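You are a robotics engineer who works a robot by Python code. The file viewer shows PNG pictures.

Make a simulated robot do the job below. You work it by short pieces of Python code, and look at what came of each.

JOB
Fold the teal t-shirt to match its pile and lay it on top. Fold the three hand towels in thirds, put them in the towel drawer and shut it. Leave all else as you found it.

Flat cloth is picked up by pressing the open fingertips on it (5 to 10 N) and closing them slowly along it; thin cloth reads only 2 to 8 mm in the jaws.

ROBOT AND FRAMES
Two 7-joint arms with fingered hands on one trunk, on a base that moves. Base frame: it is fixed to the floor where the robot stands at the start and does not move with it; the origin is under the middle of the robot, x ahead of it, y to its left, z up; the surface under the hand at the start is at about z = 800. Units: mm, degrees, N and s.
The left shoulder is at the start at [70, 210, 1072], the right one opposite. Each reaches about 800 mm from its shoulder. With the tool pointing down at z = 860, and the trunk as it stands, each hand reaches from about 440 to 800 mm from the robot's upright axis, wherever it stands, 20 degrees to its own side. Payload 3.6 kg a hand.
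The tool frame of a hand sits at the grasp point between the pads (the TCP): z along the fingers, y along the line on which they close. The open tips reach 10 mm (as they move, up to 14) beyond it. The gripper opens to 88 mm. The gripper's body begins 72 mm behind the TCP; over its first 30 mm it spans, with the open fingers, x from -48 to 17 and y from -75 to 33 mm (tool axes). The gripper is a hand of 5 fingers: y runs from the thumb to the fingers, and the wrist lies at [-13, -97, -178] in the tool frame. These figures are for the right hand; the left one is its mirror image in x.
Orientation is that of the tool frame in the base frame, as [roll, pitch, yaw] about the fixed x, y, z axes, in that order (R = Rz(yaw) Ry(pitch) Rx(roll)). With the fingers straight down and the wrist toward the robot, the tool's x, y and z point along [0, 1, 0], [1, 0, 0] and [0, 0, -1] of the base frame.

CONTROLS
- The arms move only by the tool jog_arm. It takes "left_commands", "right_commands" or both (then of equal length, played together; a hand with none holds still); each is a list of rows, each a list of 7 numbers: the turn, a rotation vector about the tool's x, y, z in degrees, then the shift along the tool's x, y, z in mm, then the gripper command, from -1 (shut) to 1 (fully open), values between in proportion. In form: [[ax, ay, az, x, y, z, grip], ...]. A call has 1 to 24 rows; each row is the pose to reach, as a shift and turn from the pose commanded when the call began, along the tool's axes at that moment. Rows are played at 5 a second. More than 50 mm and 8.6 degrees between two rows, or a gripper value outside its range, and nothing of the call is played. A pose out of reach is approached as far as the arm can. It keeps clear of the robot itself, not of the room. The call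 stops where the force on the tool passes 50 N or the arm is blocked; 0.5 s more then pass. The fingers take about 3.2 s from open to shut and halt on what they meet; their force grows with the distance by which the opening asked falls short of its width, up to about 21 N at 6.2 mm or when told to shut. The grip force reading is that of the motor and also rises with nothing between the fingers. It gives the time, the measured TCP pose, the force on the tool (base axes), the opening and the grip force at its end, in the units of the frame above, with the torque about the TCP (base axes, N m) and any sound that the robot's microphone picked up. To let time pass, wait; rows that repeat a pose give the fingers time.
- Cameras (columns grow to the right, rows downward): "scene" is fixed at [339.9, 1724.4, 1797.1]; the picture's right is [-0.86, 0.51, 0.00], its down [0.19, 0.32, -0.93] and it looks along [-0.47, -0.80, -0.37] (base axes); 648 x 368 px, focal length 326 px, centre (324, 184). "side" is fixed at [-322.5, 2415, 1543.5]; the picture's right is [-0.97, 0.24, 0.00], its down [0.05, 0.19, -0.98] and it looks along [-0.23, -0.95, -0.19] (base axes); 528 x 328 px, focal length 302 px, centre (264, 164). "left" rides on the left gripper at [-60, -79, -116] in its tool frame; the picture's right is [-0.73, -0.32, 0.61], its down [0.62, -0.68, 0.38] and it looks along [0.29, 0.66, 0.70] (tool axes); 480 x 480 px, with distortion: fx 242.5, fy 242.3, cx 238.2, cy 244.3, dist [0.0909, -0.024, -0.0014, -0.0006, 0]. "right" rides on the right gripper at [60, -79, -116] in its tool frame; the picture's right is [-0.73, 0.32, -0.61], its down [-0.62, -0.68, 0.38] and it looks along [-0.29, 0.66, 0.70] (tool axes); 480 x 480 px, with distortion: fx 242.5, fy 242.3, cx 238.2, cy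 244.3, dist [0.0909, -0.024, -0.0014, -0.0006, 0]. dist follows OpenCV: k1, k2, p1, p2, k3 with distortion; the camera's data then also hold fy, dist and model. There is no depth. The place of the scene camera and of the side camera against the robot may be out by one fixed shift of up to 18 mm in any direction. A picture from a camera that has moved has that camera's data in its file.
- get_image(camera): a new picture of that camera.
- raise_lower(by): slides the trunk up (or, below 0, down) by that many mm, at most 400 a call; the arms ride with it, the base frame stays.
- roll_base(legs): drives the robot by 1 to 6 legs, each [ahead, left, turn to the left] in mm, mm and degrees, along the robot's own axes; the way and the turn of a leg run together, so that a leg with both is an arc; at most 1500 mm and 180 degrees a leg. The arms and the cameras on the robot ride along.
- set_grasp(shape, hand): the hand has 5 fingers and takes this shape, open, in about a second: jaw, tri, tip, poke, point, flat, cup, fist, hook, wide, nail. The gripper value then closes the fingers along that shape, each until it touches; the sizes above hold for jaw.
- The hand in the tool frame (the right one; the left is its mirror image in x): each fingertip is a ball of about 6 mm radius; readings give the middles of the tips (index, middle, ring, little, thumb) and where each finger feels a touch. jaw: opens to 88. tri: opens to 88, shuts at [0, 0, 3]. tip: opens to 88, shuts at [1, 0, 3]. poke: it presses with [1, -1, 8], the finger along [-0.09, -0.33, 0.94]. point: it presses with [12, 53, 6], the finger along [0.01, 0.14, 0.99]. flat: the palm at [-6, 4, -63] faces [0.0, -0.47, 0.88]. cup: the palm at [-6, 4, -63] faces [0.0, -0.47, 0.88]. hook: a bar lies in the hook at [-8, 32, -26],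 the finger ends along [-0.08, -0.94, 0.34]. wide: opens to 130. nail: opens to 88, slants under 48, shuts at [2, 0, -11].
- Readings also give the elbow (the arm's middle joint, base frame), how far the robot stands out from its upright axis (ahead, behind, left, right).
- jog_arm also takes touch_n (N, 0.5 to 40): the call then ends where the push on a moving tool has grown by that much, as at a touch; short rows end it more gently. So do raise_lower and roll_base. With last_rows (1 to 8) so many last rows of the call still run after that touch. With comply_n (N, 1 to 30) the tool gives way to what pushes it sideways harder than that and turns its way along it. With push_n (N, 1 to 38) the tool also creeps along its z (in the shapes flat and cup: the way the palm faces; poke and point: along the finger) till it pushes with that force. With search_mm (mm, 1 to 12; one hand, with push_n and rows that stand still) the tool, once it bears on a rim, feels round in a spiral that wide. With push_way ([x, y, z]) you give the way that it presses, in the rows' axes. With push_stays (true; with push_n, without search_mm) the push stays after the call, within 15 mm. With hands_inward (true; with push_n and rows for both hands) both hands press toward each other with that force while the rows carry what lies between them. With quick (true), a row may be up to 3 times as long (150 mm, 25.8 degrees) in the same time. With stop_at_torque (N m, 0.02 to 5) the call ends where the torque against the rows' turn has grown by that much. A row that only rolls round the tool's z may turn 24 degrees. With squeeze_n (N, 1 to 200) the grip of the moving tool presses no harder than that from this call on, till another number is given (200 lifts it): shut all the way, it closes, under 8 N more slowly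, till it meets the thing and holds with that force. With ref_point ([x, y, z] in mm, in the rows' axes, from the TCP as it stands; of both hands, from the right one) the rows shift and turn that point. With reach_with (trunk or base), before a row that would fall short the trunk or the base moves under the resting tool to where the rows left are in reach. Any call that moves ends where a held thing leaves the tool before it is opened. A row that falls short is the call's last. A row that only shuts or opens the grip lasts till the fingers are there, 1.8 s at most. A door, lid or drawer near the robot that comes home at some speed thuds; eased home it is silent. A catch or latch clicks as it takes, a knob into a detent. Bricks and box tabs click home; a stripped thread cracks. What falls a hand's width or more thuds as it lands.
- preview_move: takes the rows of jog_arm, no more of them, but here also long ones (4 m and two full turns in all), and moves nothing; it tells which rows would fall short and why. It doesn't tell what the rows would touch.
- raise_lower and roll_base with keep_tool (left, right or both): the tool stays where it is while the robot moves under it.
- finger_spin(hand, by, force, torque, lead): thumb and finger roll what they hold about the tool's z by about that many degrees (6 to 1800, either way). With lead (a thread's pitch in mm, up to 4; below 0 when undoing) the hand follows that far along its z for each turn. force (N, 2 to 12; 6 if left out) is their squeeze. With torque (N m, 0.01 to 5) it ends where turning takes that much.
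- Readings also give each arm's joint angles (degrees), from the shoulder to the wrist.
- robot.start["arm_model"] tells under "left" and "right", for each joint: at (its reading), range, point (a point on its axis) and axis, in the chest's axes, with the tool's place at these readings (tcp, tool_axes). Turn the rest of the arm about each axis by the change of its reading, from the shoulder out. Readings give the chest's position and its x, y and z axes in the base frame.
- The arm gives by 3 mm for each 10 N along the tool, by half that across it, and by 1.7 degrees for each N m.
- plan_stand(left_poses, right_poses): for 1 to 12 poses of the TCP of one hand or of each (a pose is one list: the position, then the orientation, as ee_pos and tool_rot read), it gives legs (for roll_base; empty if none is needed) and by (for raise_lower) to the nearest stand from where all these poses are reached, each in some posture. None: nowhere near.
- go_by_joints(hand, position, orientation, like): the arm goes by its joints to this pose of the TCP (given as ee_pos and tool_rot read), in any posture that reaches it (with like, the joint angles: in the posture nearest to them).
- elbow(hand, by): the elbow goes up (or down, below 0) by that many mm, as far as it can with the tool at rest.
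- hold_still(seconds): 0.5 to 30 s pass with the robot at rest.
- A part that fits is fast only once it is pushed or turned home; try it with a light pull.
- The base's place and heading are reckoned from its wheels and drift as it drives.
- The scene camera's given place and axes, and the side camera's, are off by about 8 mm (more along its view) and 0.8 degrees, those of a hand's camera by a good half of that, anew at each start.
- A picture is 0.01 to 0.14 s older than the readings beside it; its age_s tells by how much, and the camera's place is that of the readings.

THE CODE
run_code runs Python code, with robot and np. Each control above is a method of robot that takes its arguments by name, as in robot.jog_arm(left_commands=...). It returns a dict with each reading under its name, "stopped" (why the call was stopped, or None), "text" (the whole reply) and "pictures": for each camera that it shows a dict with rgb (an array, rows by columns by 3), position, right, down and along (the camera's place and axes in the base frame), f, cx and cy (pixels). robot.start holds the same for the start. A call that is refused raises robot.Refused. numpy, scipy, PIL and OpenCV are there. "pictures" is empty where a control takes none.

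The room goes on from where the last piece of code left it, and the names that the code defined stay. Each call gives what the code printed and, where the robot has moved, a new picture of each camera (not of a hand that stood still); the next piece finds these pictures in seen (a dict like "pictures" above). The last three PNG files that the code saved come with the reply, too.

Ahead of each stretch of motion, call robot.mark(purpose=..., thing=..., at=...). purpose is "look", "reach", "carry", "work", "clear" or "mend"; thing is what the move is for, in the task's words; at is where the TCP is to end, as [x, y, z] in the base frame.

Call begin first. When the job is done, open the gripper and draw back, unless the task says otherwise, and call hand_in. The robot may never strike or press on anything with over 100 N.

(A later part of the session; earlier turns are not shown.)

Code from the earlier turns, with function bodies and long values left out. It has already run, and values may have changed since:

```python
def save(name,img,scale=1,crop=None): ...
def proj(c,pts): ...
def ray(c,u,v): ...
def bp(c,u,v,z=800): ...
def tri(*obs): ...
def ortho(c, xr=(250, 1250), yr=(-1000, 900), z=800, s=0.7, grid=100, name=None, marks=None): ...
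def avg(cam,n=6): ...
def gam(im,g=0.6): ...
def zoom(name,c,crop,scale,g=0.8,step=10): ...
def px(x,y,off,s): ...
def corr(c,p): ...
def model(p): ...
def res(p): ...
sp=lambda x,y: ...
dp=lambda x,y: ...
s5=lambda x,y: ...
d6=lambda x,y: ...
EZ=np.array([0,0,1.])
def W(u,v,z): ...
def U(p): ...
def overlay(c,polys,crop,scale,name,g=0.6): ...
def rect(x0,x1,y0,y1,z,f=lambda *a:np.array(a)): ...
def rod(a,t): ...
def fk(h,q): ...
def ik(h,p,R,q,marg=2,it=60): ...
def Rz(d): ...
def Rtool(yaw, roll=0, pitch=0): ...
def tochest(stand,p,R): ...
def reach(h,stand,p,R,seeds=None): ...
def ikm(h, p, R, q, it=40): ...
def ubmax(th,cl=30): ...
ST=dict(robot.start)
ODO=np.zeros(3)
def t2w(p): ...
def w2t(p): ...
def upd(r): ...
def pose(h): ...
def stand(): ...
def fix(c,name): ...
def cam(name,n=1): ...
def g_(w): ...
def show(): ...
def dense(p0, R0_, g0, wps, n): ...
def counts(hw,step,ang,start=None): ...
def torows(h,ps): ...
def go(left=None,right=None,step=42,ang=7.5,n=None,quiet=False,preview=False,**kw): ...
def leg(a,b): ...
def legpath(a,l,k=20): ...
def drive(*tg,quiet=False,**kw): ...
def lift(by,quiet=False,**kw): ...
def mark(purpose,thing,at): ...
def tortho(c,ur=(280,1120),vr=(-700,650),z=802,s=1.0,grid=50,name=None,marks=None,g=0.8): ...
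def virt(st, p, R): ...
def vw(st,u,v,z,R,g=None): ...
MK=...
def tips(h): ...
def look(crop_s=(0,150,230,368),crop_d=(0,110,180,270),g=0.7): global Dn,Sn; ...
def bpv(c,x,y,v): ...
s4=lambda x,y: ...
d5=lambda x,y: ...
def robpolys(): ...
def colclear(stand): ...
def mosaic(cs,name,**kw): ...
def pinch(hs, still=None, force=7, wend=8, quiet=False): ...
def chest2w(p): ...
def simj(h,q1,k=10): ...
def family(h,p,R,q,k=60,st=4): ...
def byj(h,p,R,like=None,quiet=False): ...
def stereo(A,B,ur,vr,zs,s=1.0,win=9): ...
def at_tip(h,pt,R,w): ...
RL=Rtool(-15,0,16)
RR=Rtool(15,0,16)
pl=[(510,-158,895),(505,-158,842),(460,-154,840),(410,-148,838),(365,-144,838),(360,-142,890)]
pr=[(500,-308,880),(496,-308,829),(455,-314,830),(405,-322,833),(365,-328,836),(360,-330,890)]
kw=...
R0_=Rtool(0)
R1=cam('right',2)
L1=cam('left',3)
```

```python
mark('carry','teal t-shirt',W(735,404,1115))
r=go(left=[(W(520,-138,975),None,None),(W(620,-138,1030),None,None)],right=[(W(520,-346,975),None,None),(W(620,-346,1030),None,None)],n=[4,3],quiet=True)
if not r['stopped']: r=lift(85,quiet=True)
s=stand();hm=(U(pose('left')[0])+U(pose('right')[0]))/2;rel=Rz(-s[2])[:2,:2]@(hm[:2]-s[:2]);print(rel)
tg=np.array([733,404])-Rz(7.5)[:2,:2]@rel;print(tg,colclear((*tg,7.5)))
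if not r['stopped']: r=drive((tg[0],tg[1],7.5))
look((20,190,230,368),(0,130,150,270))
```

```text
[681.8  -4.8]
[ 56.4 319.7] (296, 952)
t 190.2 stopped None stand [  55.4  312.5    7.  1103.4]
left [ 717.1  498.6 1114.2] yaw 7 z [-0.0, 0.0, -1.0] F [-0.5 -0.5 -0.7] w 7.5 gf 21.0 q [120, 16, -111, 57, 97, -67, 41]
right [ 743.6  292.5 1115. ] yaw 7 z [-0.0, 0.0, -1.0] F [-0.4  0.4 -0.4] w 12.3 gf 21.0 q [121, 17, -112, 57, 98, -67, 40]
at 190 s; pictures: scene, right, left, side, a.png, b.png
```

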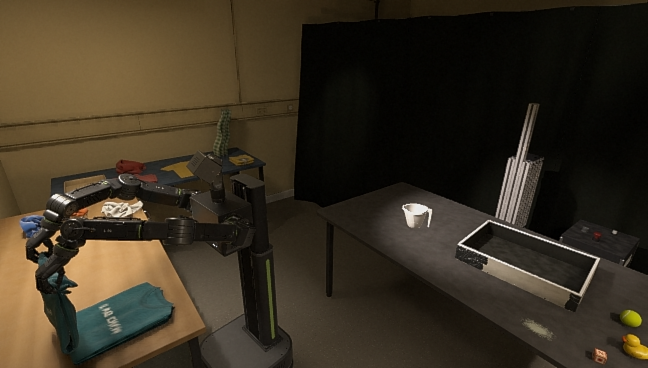

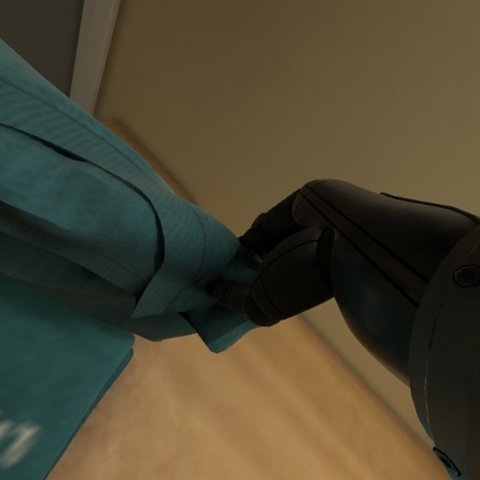

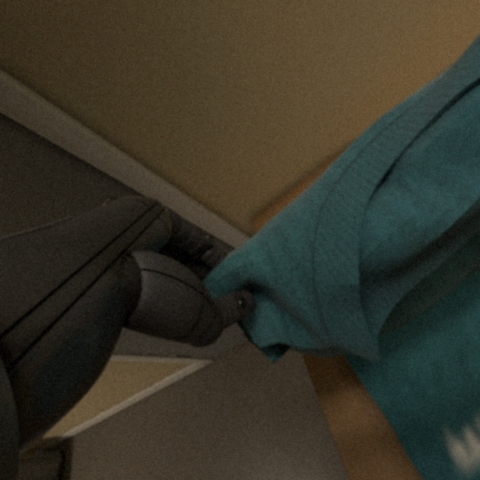

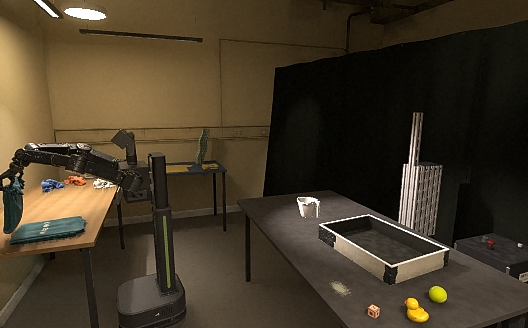

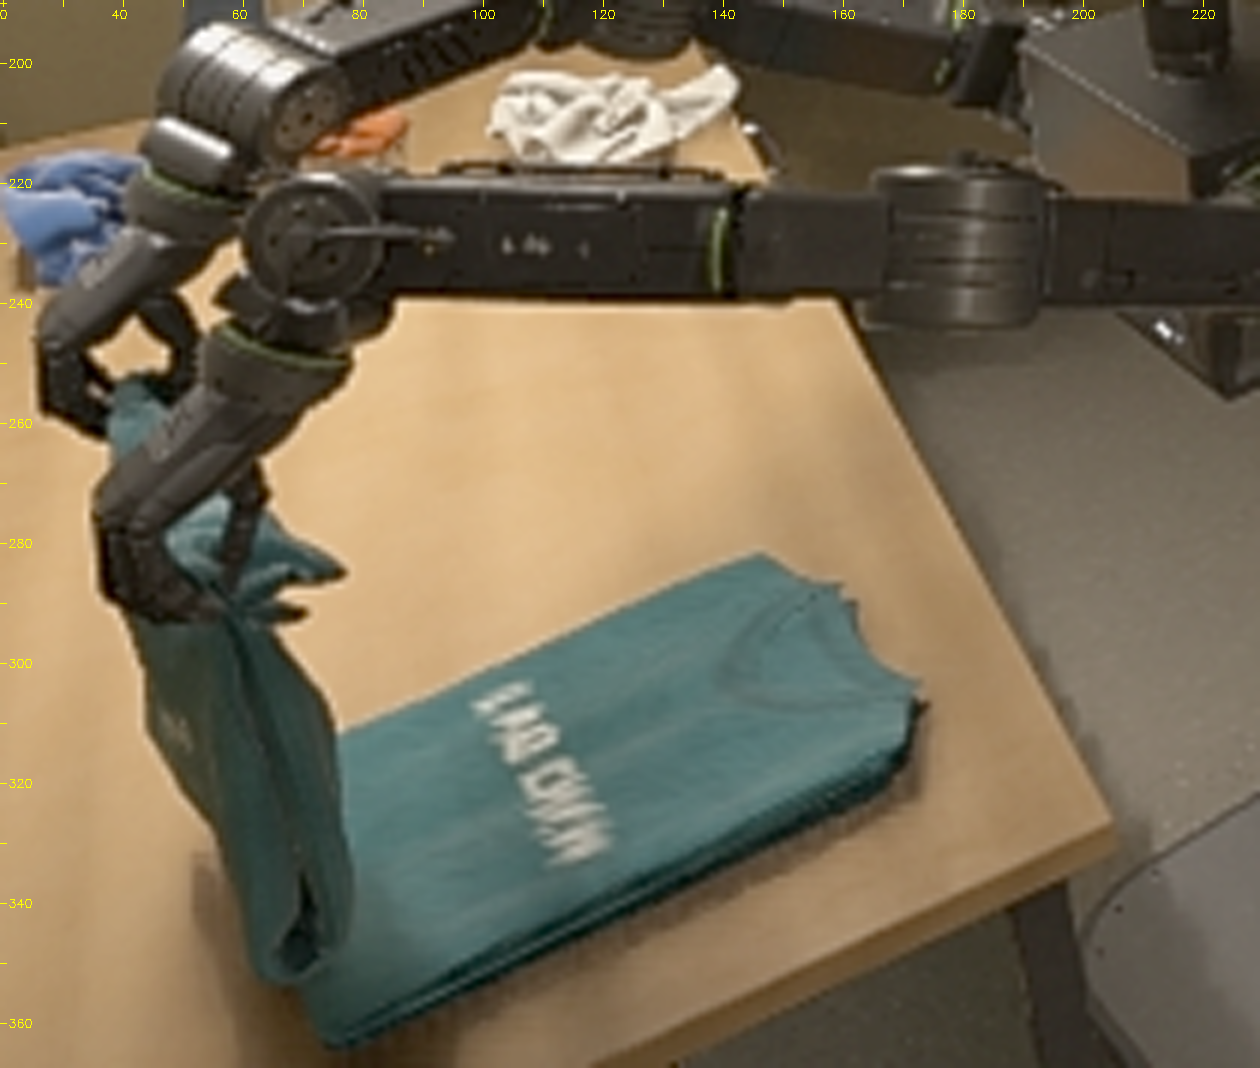

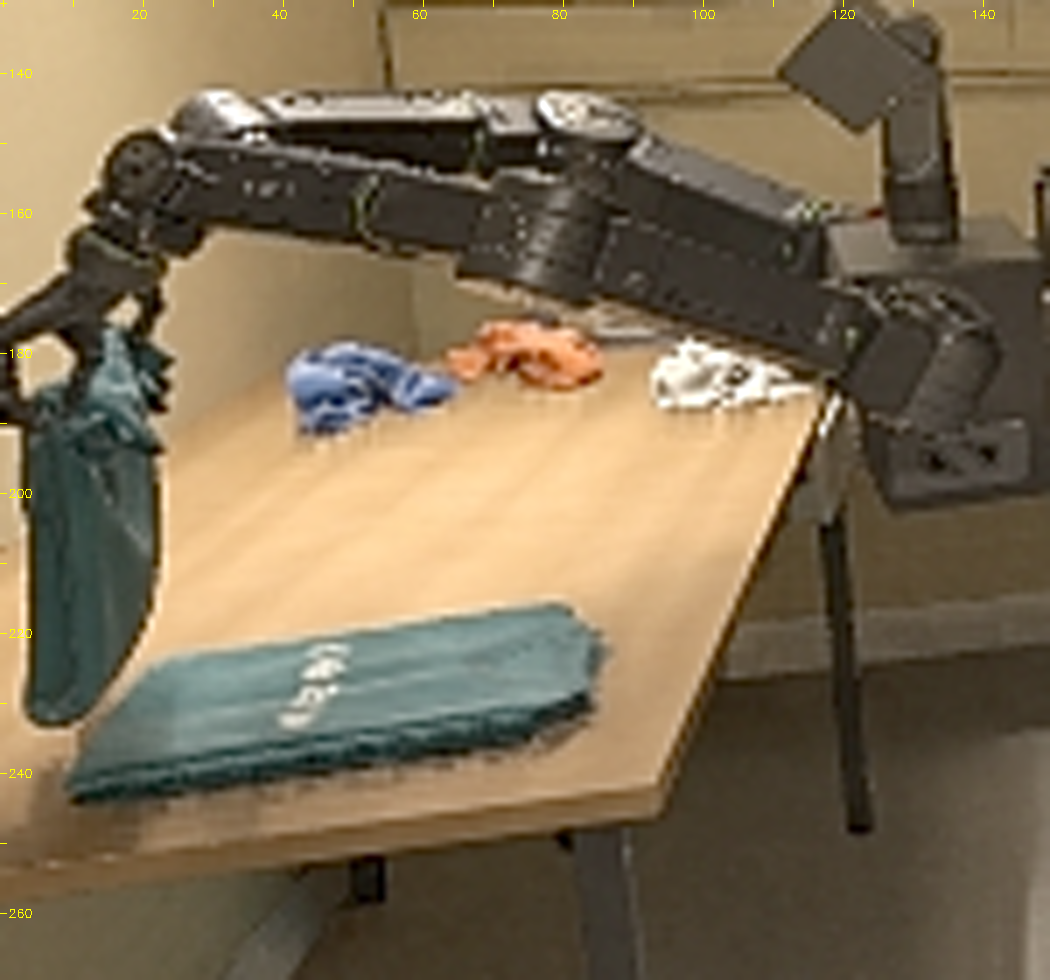

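```python
Sn=cam('scene',3);Dn=cam('side',3);R1=cam('right',3);L1=cam('left',4)
q,e=tri((Sn,*px(290,972,(20,190),6)),(Dn,*px(55,720,(0,130),7)));print('bottom left',U(q),e)
print('hand in scene',proj(Sn,tips('left')[[1,4]]),proj(Dn,tips('left')[[1,4]]),proj(Sn,tips('right')[[1,4]]))
overlay(Sn,[[t] for h in('left','right') for t in tips(h)],(20,230,130,368),8,'a.png',0.7)
tortho(R1,ur=(550,1100),vr=(50,650),z=831,s=1.6,name='b.png',marks=MK[-6:],g=0.6);tortho(L1,ur=(550,1100),vr=(150,750),z=831,s=1.6,name='c.png',marks=MK[-6:],g=0.6);
```

```text
bottom left [725.8 537.2 881.6] [1.0047882598778919, 1.0047882598780267]
hand in scene [[ 45.9 291. ]
 [ 51.8 285.9]] [[  2.2 189.9]
 [  6.8 188.4]] [[ 37.1 259.8]
 [ 44.8 257.8]]
at 190 s; pictures: a.png, b.png, c.png
```

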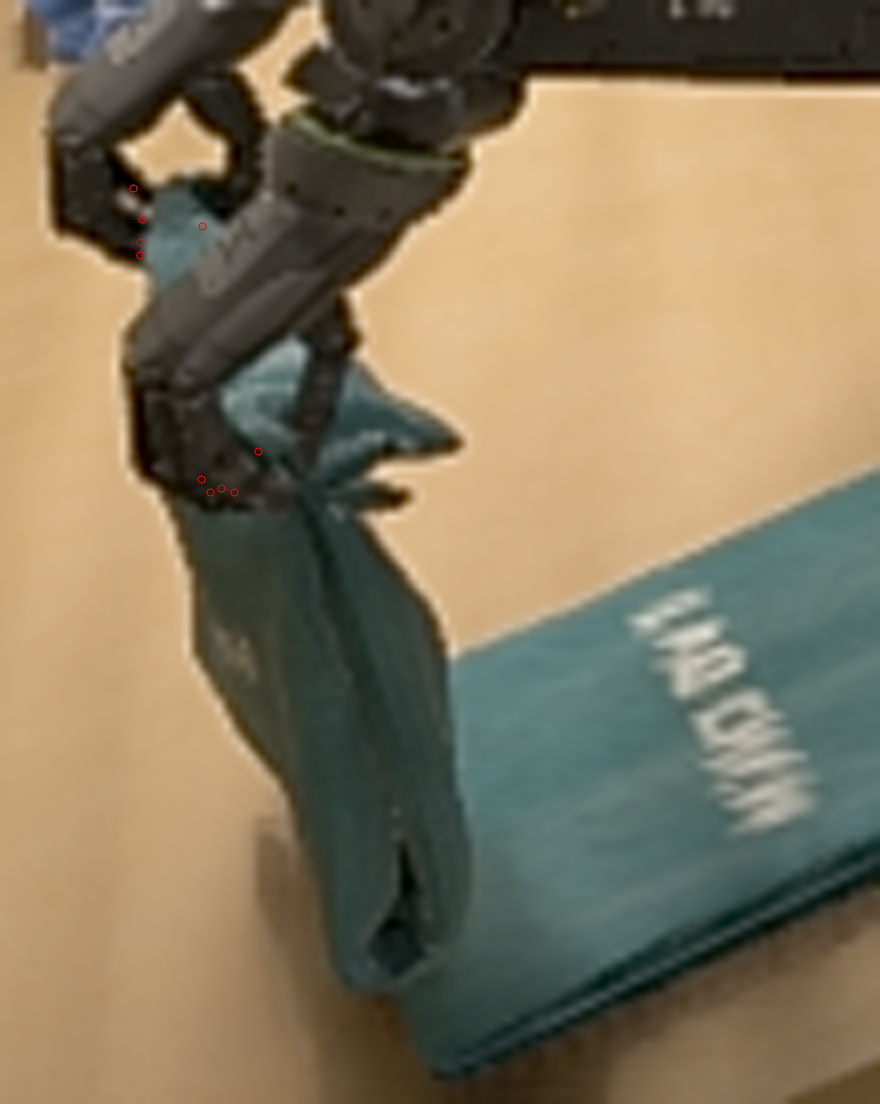

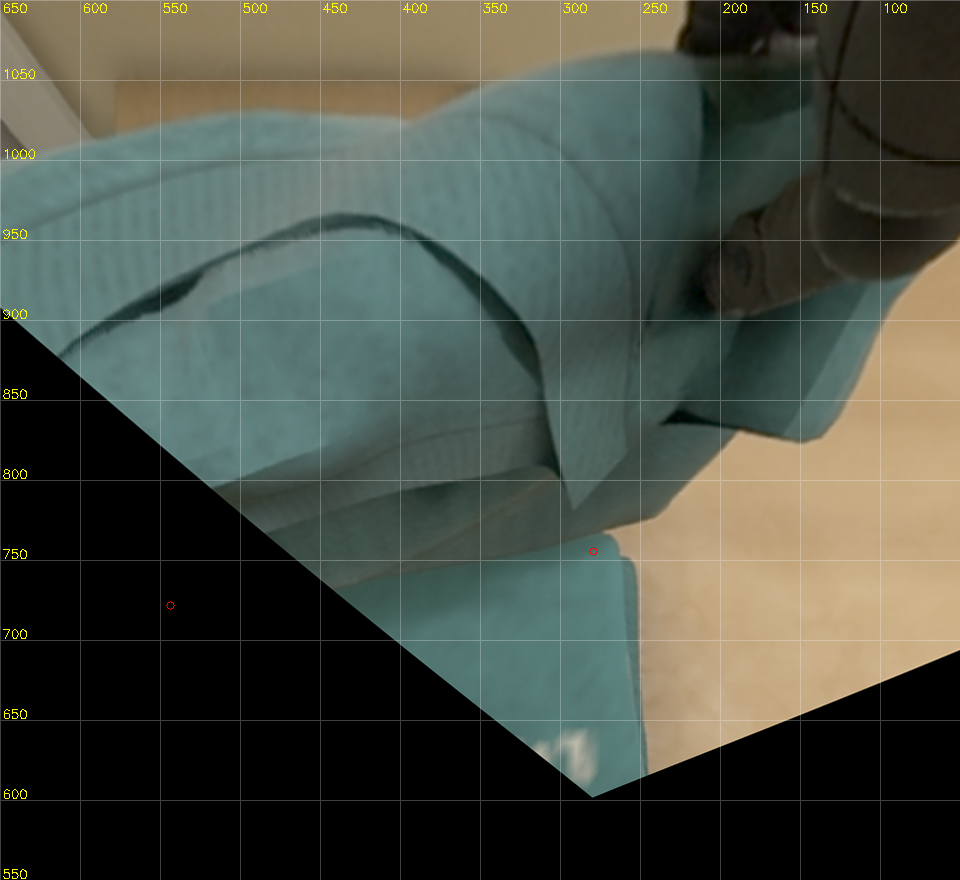

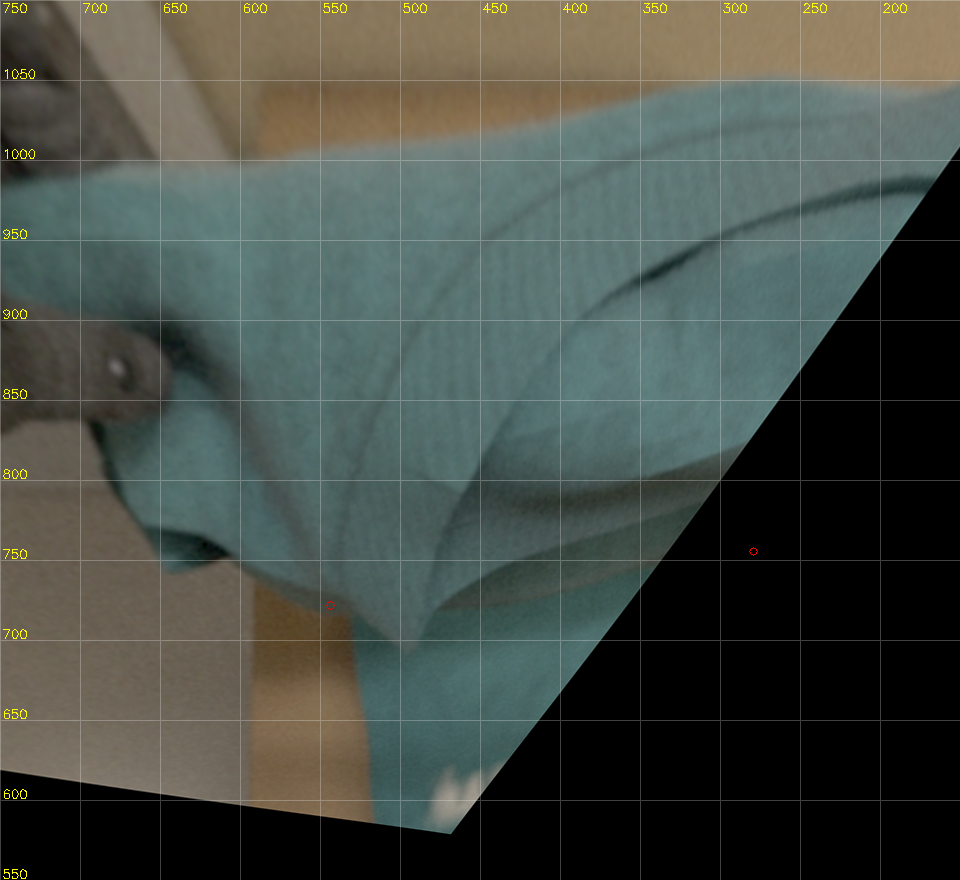

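```python
ODO[:2]+=W(-10,10,0)[:2]
a=8.0;e=W(np.cos(np.radians(a)),np.sin(np.radians(a)),0);nrm=np.cross(EZ,e);F0=W(739,408,0)
path=[(20,1085),(22,1064),(55,1050),(120,1005),(185,938),(220,885),(230,858)]
kw=dict(left=[(F0-d*e+104*nrm+z*EZ,Rtool(a),None) for d,z in path],right=[(F0-d*e-104*nrm+z*EZ,Rtool(a),None) for d,z in path],n=[2,2,2,3,3,3,3])
r=go(**kw,preview=True)
if 'every row' in r['text']:
    r=go(**kw)
    look((40,230,200,368),(0,170,130,260));tortho(Sn,ur=(300,850),vr=(100,650),z=850,s=1.6,name='c.png',marks=MK[-6:]);
```

```text
18 every row is in reach
left fingertips at the last pose, as now bent (base frame): [[467.0, 519.0, 854.0], [462.0, 530.0, 855.0], [453.0, 541.0, 858.0], [451.0, 554.0, 868.0], [449.0, 515.0, 858.0]]
right fingertips at the last pose, as now bent (base frame): [[516.0, 325.0, 855.0], [519.0, 311.0, 855.0], [519.0, 297.0, 858.0], [521.0, 285.0, 868.0], [496.0, 316.0, 857.0]]
t 194.6 stopped None stand [  45.4  322.5    7.  1103.1]
left [496.7 477.7 860.2] yaw 8 z [0.01, 0.0, -1.0] F [ 2.8 -2.2  6.2] w 7.5 gf 21.3 q [112, 32, -128, 126, 49, -64, 109]
right [524.9 273.  860. ] yaw 8 z [0.0, 0.01, -1.0] F [0.7 1.  5.1] w 12.2 gf 21.0 q [110, 37, -126, 127, 48, -64, 104]
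at 195 s; pictures: scene, right, left, side, a.png, b.png, c.png
```

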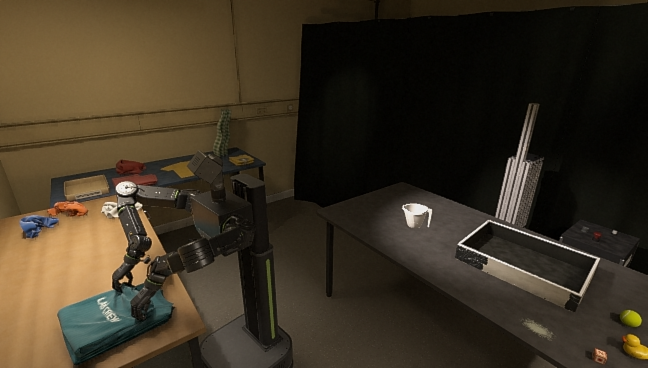

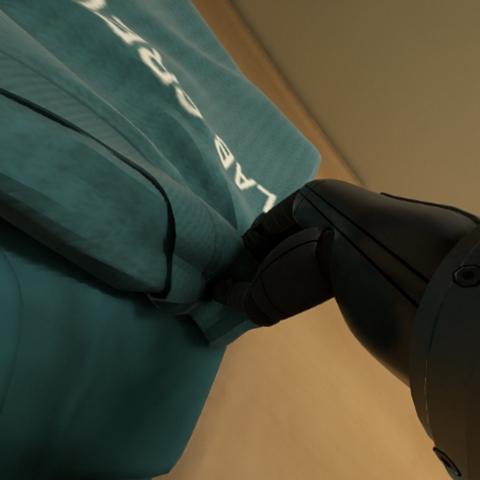

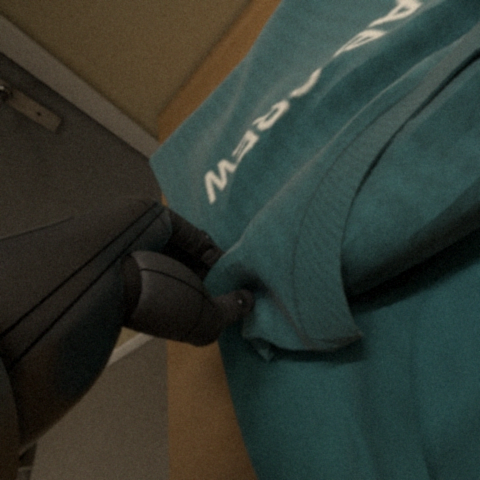

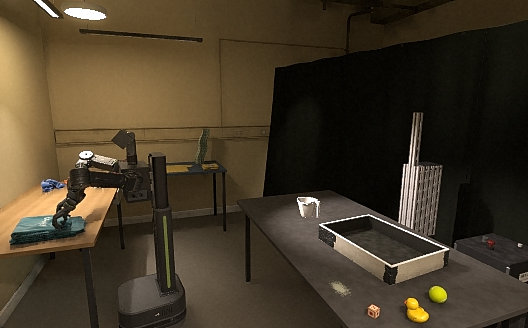

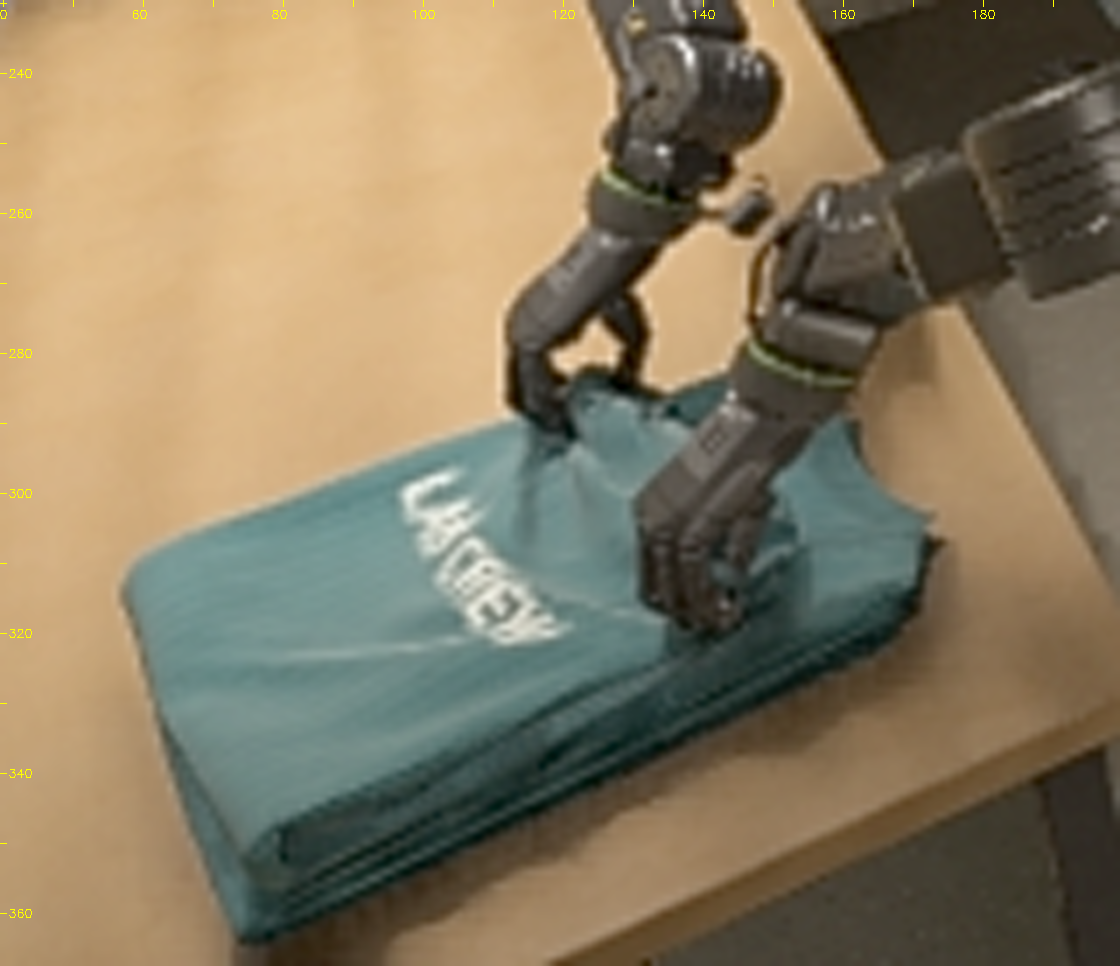

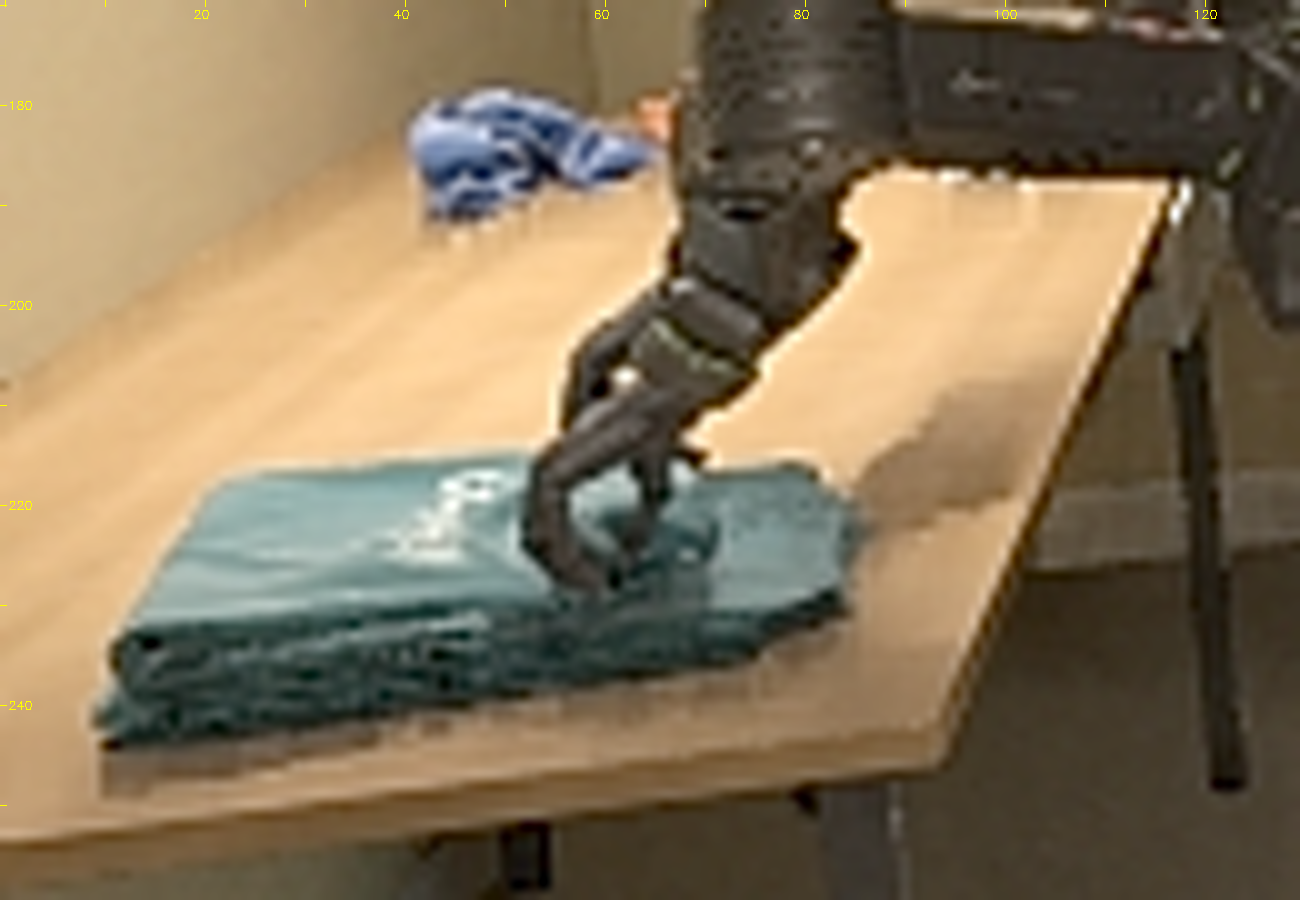

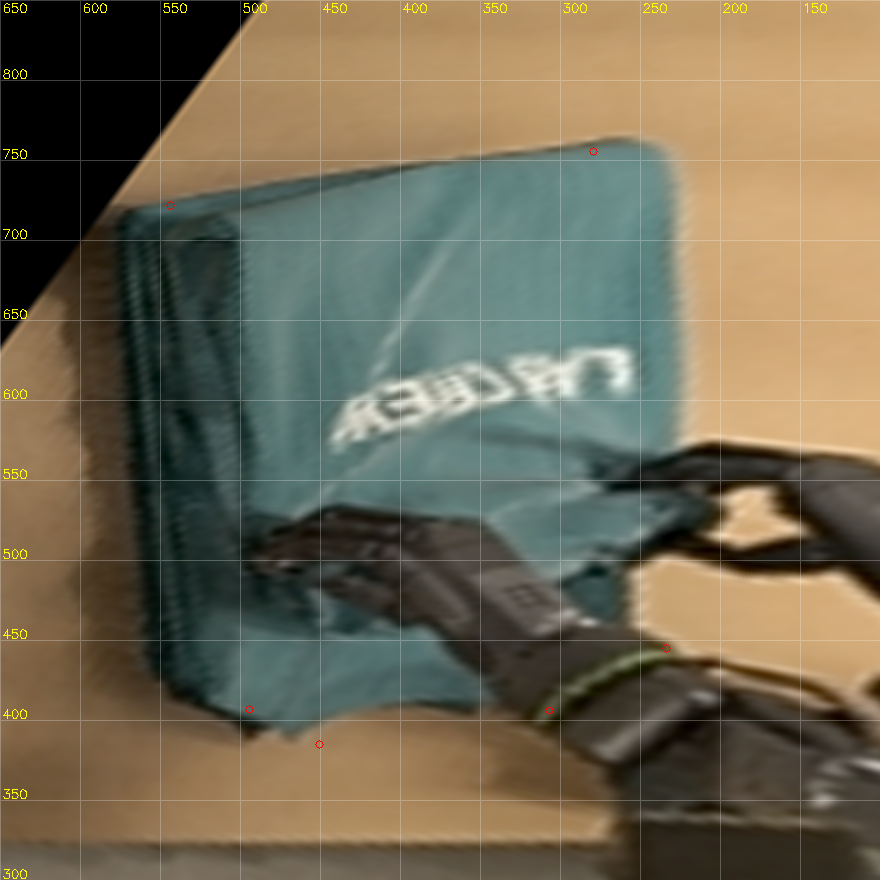

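```python
mark('clear','teal t-shirt',W(470,270,930))
pl,Rl=pose('left');pr,Rr=pose('right')
wp=lambda p:[(p-5*e+1*EZ,None,g_(20)),(p-38*e+1*EZ,None,g_(84)),(p-44*e+25*EZ,None,g_(86)),(p-60*e+75*EZ,None,None)]
r=go(left=wp(pl),right=wp(pr),n=[2,13,2,2])
look((40,230,200,368),(0,170,130,260))
R1=cam('right',3);L1=cam('left',4)
mosaic([L1,R1],'c.png',ur=(330,800),vr=(190,600),z=850,s=1.7,marks=MK[-6:],g=0.6)
```

```text
t 199.8 stopped None stand [  45.4  322.5    7.  1103. ]
left [437.5 470.3 933.3] yaw 8 z [-0.0, 0.0, -1.0] F [ 0.   0.1 -0.7] w 87.3 gf 0.1 q [125, 36, -123, 140, 62, -71, 110]
right [466.4 264.3 932.8] yaw 8 z [-0.0, 0.0, -1.0] F [-0.2 -0.7  0.8] w 84.5 gf 0.1 q [122, 42, -120, 140, 60, -72, 104]
at 200 s; pictures: scene, right, left, side, a.png, b.png, c.png
```

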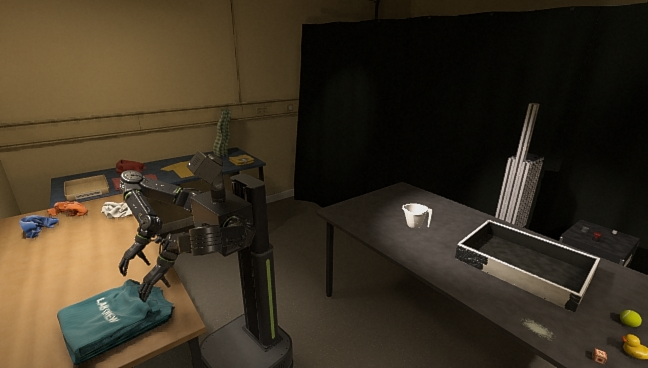

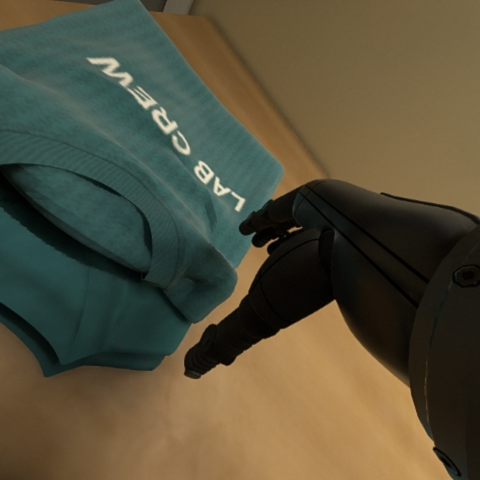

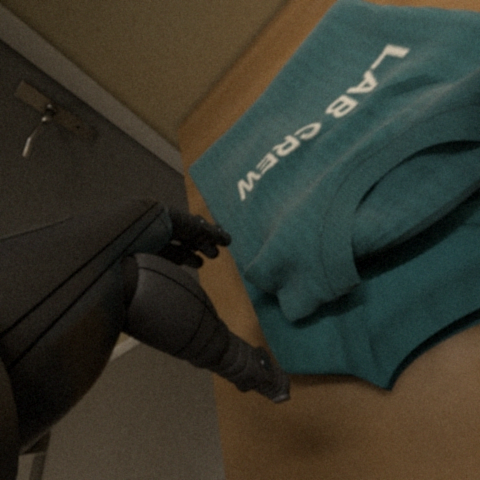

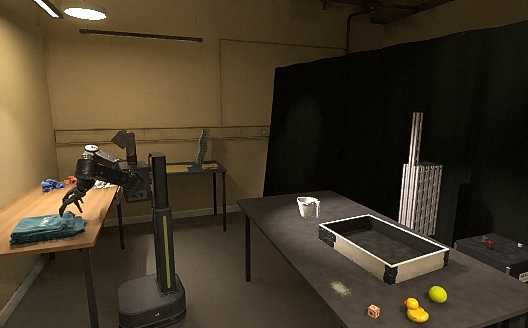

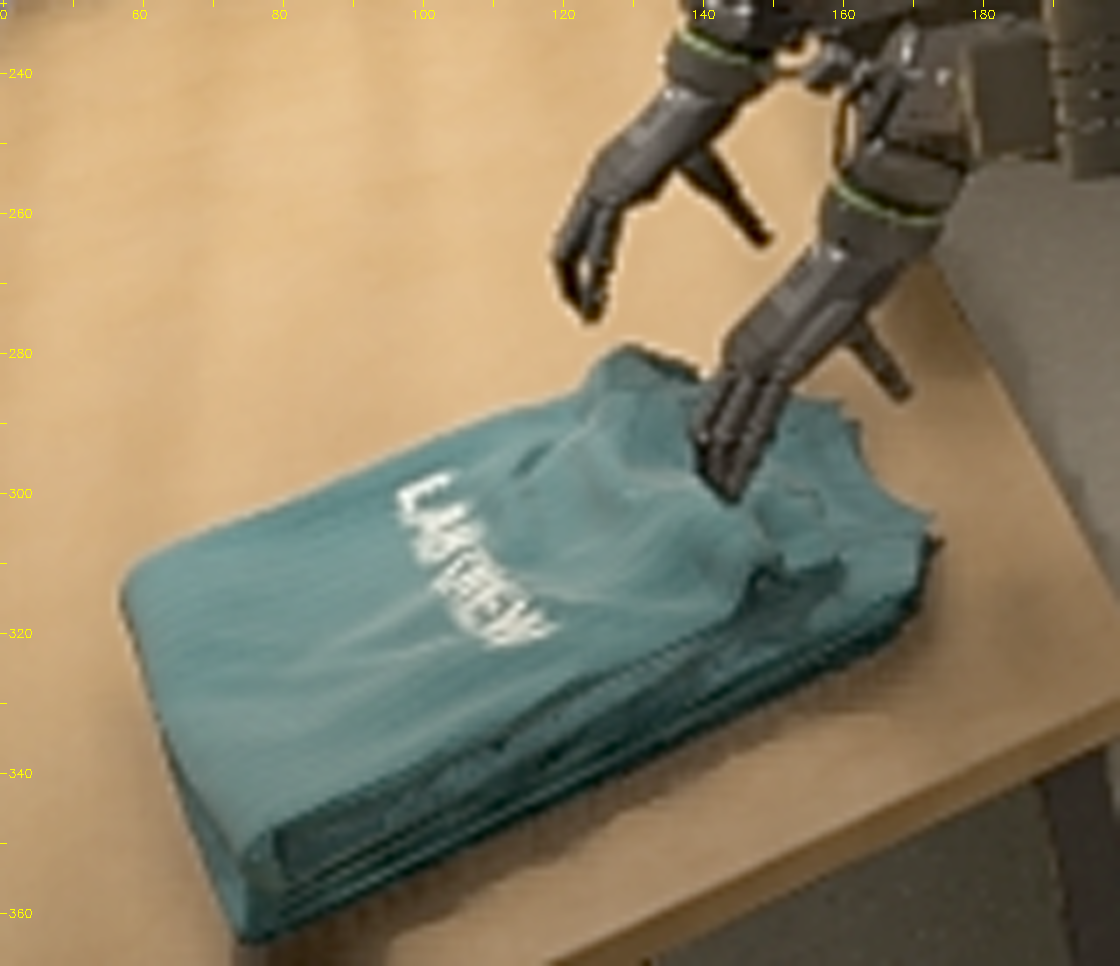

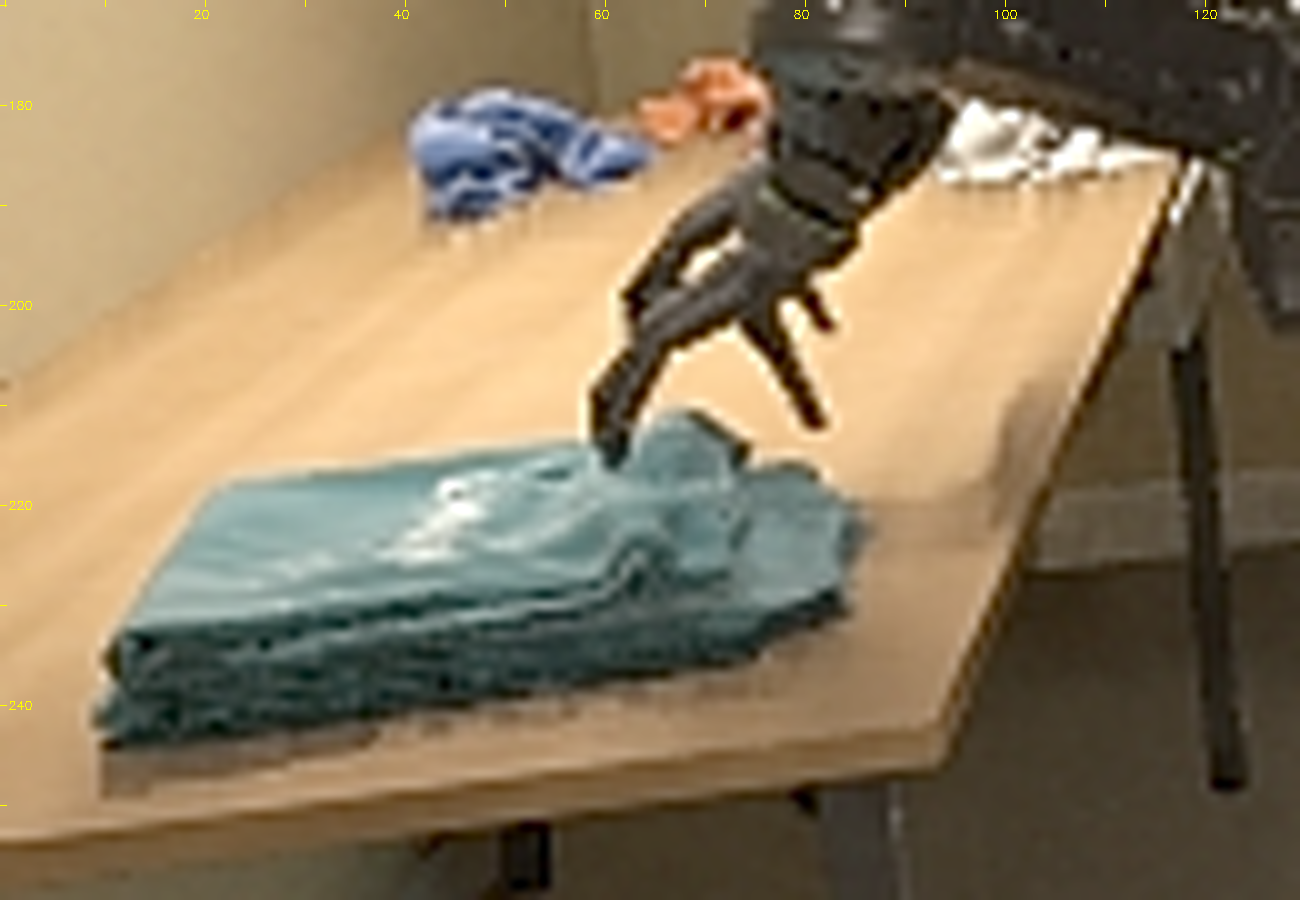

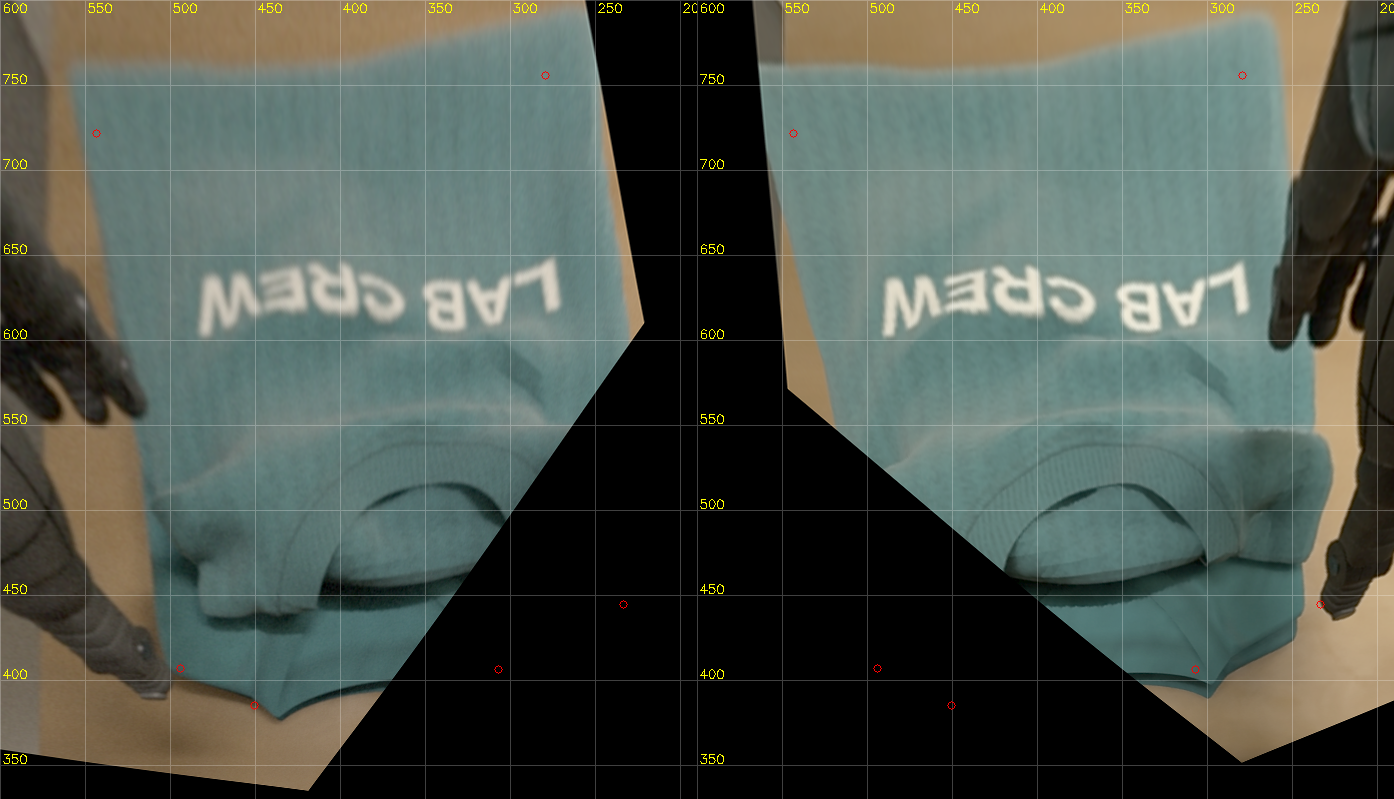

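```python
R1=cam('right',4);L1=cam('left',8)
zoom('a.png',L1,(200,80,480,400),3,0.5);zoom('b.png',R1,(0,80,280,400),3,0.5)
Z,C=stereo(L1,R1,(380,780),(230,550),np.arange(820,910,2.),win=7)
print('    ',np.arange(540,230,-20))
for i in range(20,400,15):print(780-i,np.where(C[i,10::20]>0.55,Z[i,10::20]-800,-99).astype(int))
```

```text
[540 520 500 480 460 440 420 400 380 360 340 320 300 280 260 240]
760 [ 32  50  26  24  24  22 100 100  52 102 100  62  64 -99  56 -99]
745 [ 32  58  60  64  56  56  56  56  58 106  22  66  66 -99 -99  40]
730 [30 62 64 66 62 60 58 60 60 62 64 66 68 24 46 44]
715 [34 32 70 70 74 56 54 54 54 58 60 66 66 26 52 50]
700 [ 28  32  64  84  84  56  54  54  54  56  56  56  60  60  56 -99]
685 [-99 -99  62  88  88  86  54  52  52  50  52  56  56  62  62 -99]
670 [-99  74  62  62  62  96  56  56  50  50  52  54  56  68  22  22]
655 [-99  76  62  30  64  60 104 102  54  50  52  52  54  74  26  28]
640 [-99 -99  62  64  66  62  64  64  60  54  54  54  52  80  80 -99]
625 [ 56 -99  62  66  66  66  66  64  62  56  54  52  52  58  82 -99]
610 [-99  60  62  66  66  66  68  66  62  56  54  52  54  88  84 -99]
595 [ 56  64  64  66  66  68  68  64  60  56  54  54  58  94 -99 -99]
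580 [-99  68 -99  66  66  68  68  54  56  58  58  58  64 -99 -99 -99]
565 [-99 -99 -99  66  66  62  56  54  52  54  56  60  60 -99 -99 -99]
550 [-99 -99 -99  88  66  62  60  58  58  60  62  64  60 108 -99 -99]
535 [-99 -99  88  94 -99  66  66  76  74  76  74  72  68 -99 -99 -99]
520 [-99 -99 -99 -99 -99  76  78  76  72  72  74  78  84 -99 -99 -99]
505 [-99 -99 -99 -99 -99 -99  82  74  66  64  72  72 -99 -99 -99 -99]
490 [-99 -99 -99 -99 -99 -99 -99  72  68  66  70  72 -99 -99 -99 -99]
475 [-99 -99 -99 -99 -99 -99 -99  74  34  58  60  42 -99 -99 -99 -99]
460 [-99 -99 -99 -99 -99 -99 -99  44  34  64  74 -99 -99 -99 -99 -99]
445 [-99 -99 -99 -99 -99 -99 -99 -99  26  54  34 -99 -99 -99 -99 -99]
430 [-99 -99 -99 -99 -99 -99 -99 -99 -99  74 -99 -99 -99 -99 -99 -99]
415 [-99 -99 -99 -99 -99 -99 -99 -99 -99 -99 -99 -99 -99 -99 -99 -99]
400 [-99 -99 -99 -99 -99 -99 -99 -99 -99 -99 -99 -99 -99 -99 -99 -99]
385 [-99 -99 -99 -99 -99 -99 -99 -99 -99 -99 -99 -99 -99 -99 -99 -99]
at 200 s; pictures: a.png, b.png
```

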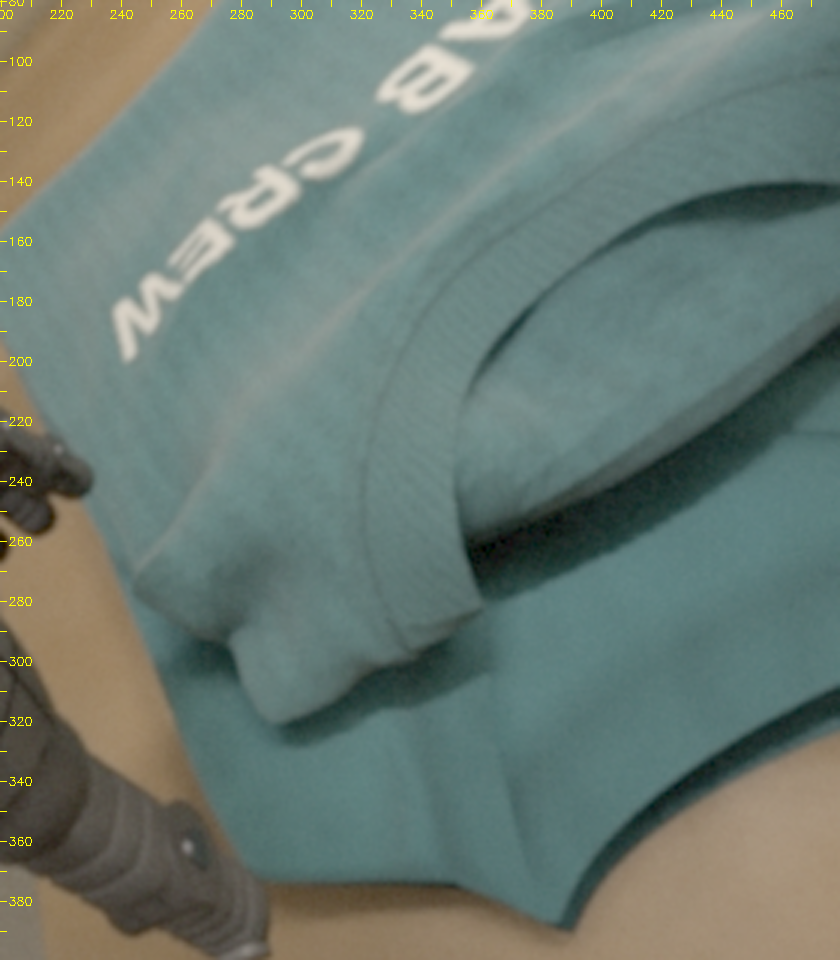

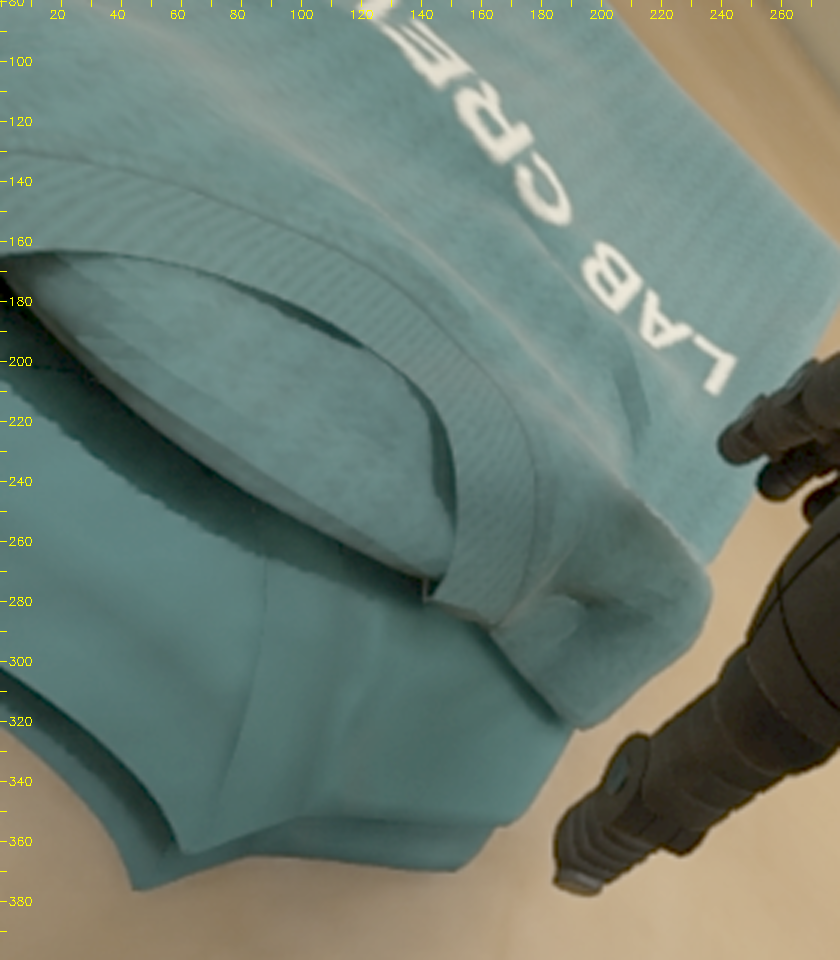

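```python
for n,o in[('L corner',((L1,292,320),(Sn,*px(838,565,(40,230),7)))),('R corner',((R1,193,323),(Sn,*px(697,370,(40,230),7)))),('R corner side',((R1,193,323),(Dn,*px(748,452,(0,170),10)))),('L arch top',((L1,245,272),(Sn,*px(757,565,(40,230),7)))),('R arch top',((R1,236,278),(Sn,*px(630,347,(40,230),7)))),
 ('pile collar R',((R1,61,364),(Sn,*sp(1120,750)))),('pile collar L',((L1,390,388),(Sn,*sp(1215,865)))),('pile corner L',((L1,287,372),(Sn,*sp(1195,925)))),('pile corner R',((R1,168,355),(Sn,*sp(1030,713))))]:
    q,er=tri(*o);print(n,U(q),round(er[0],1))
for z in(840,850,860):print(z,U(bp(L1,292,320,z)),U(bp(L1,333,297,z)),U(bp(L1,360,282,z)),U(bp(R1,193,323,z)),U(bp(R1,164,288,z)),U(bp(R1,142,279,z)))
```

```text
L corner [440.2 477.9 849.3] 0.9
R corner [472.4 241.4 847.4] 1.6
R corner side [475.2 241.6 845.9] 3.3
L arch top [481.6 490.6 882.4] 2.6
R arch top [506.5 246.6 886.6] 2.4
pile collar R [402.6 296.3 826.9] 2.6
pile collar L [380.7 438.4 825.4] 2.7
pile corner L [406.9 502.1 841.5] 0.4
pile corner R [443.1 241.3 839.1] 1.9
840 [442.4 481.7 840. ] [444.6 440.  840. ] [445.9 415.8 840. ] [474.2 239.8 840. ] [480.2 281.  840. ] [473.  300.3 840. ]
850 [439.  477.7 850. ] [441. 438. 850.] [442.3 415.  850. ] [469.6 243.  850. ] [475.3 282.3 850. ] [468.5 300.6 850. ]
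860 [435.5 473.7 860. ] [437.5 436.  860. ] [438.7 414.2 860. ] [465.  246.3 860. ] [470.4 283.6 860. ] [463.9 301.  860. ]
at 200 s; pictures: none, as the robot has not moved
```

```python
mark('mend','teal t-shirt',W(482,258,848))
Rq=Rtool(8,0,-6)
go(left=[(W(445,463,905),Rq,g_(40)),(W(448,463,856),None,None)],right=[(W(478,258,905),Rq,g_(40)),(W(482,258,856),None,None)],n=[9,4],quiet=True)
go(left=[(None,None,None)],right=[(None,None,None)],n=[4],push_n=5)
print(U(tips('left')),U(tips('right')))
R1=cam('right',3);L1=cam('left',6)
zoom('a.png',L1,(200,140,440,400),4,0.5);zoom('b.png',R1,(40,140,280,400),4,0.5)
```

```text
t 204.5 stopped None stand [  45.4  322.5    7.  1104.1]
left [447.8 463.1 856.7] yaw 8 z [0.11, 0.01, -0.99] F [1.9 1.5 4.5] w 40.4 gf 0.0 q [112, 28, -131, 138, 38, -76, 125]
right [481.2 258.  859.4] yaw 8 z [0.11, 0.01, -0.99] F [-0.4 -0.7  5.9] w 38.9 gf 0.0 q [108, 40, -128, 139, 34, -74, 114]
[[475.7 461.7 856.7]
 [472.5 476.6 856.3]
 [470.2 489.5 859.8]
 [468.4 502.1 870.3]
 [422.6 459.  851.4]] [[506.3 267.8 857.9]
 [507.9 252.7 858.6]
 [510.6 239.  863. ]
 [513.9 226.6 872.5]
 [453.8 253.6 854.5]]
at 205 s; pictures: scene, right, left, side, a.png, b.png
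```

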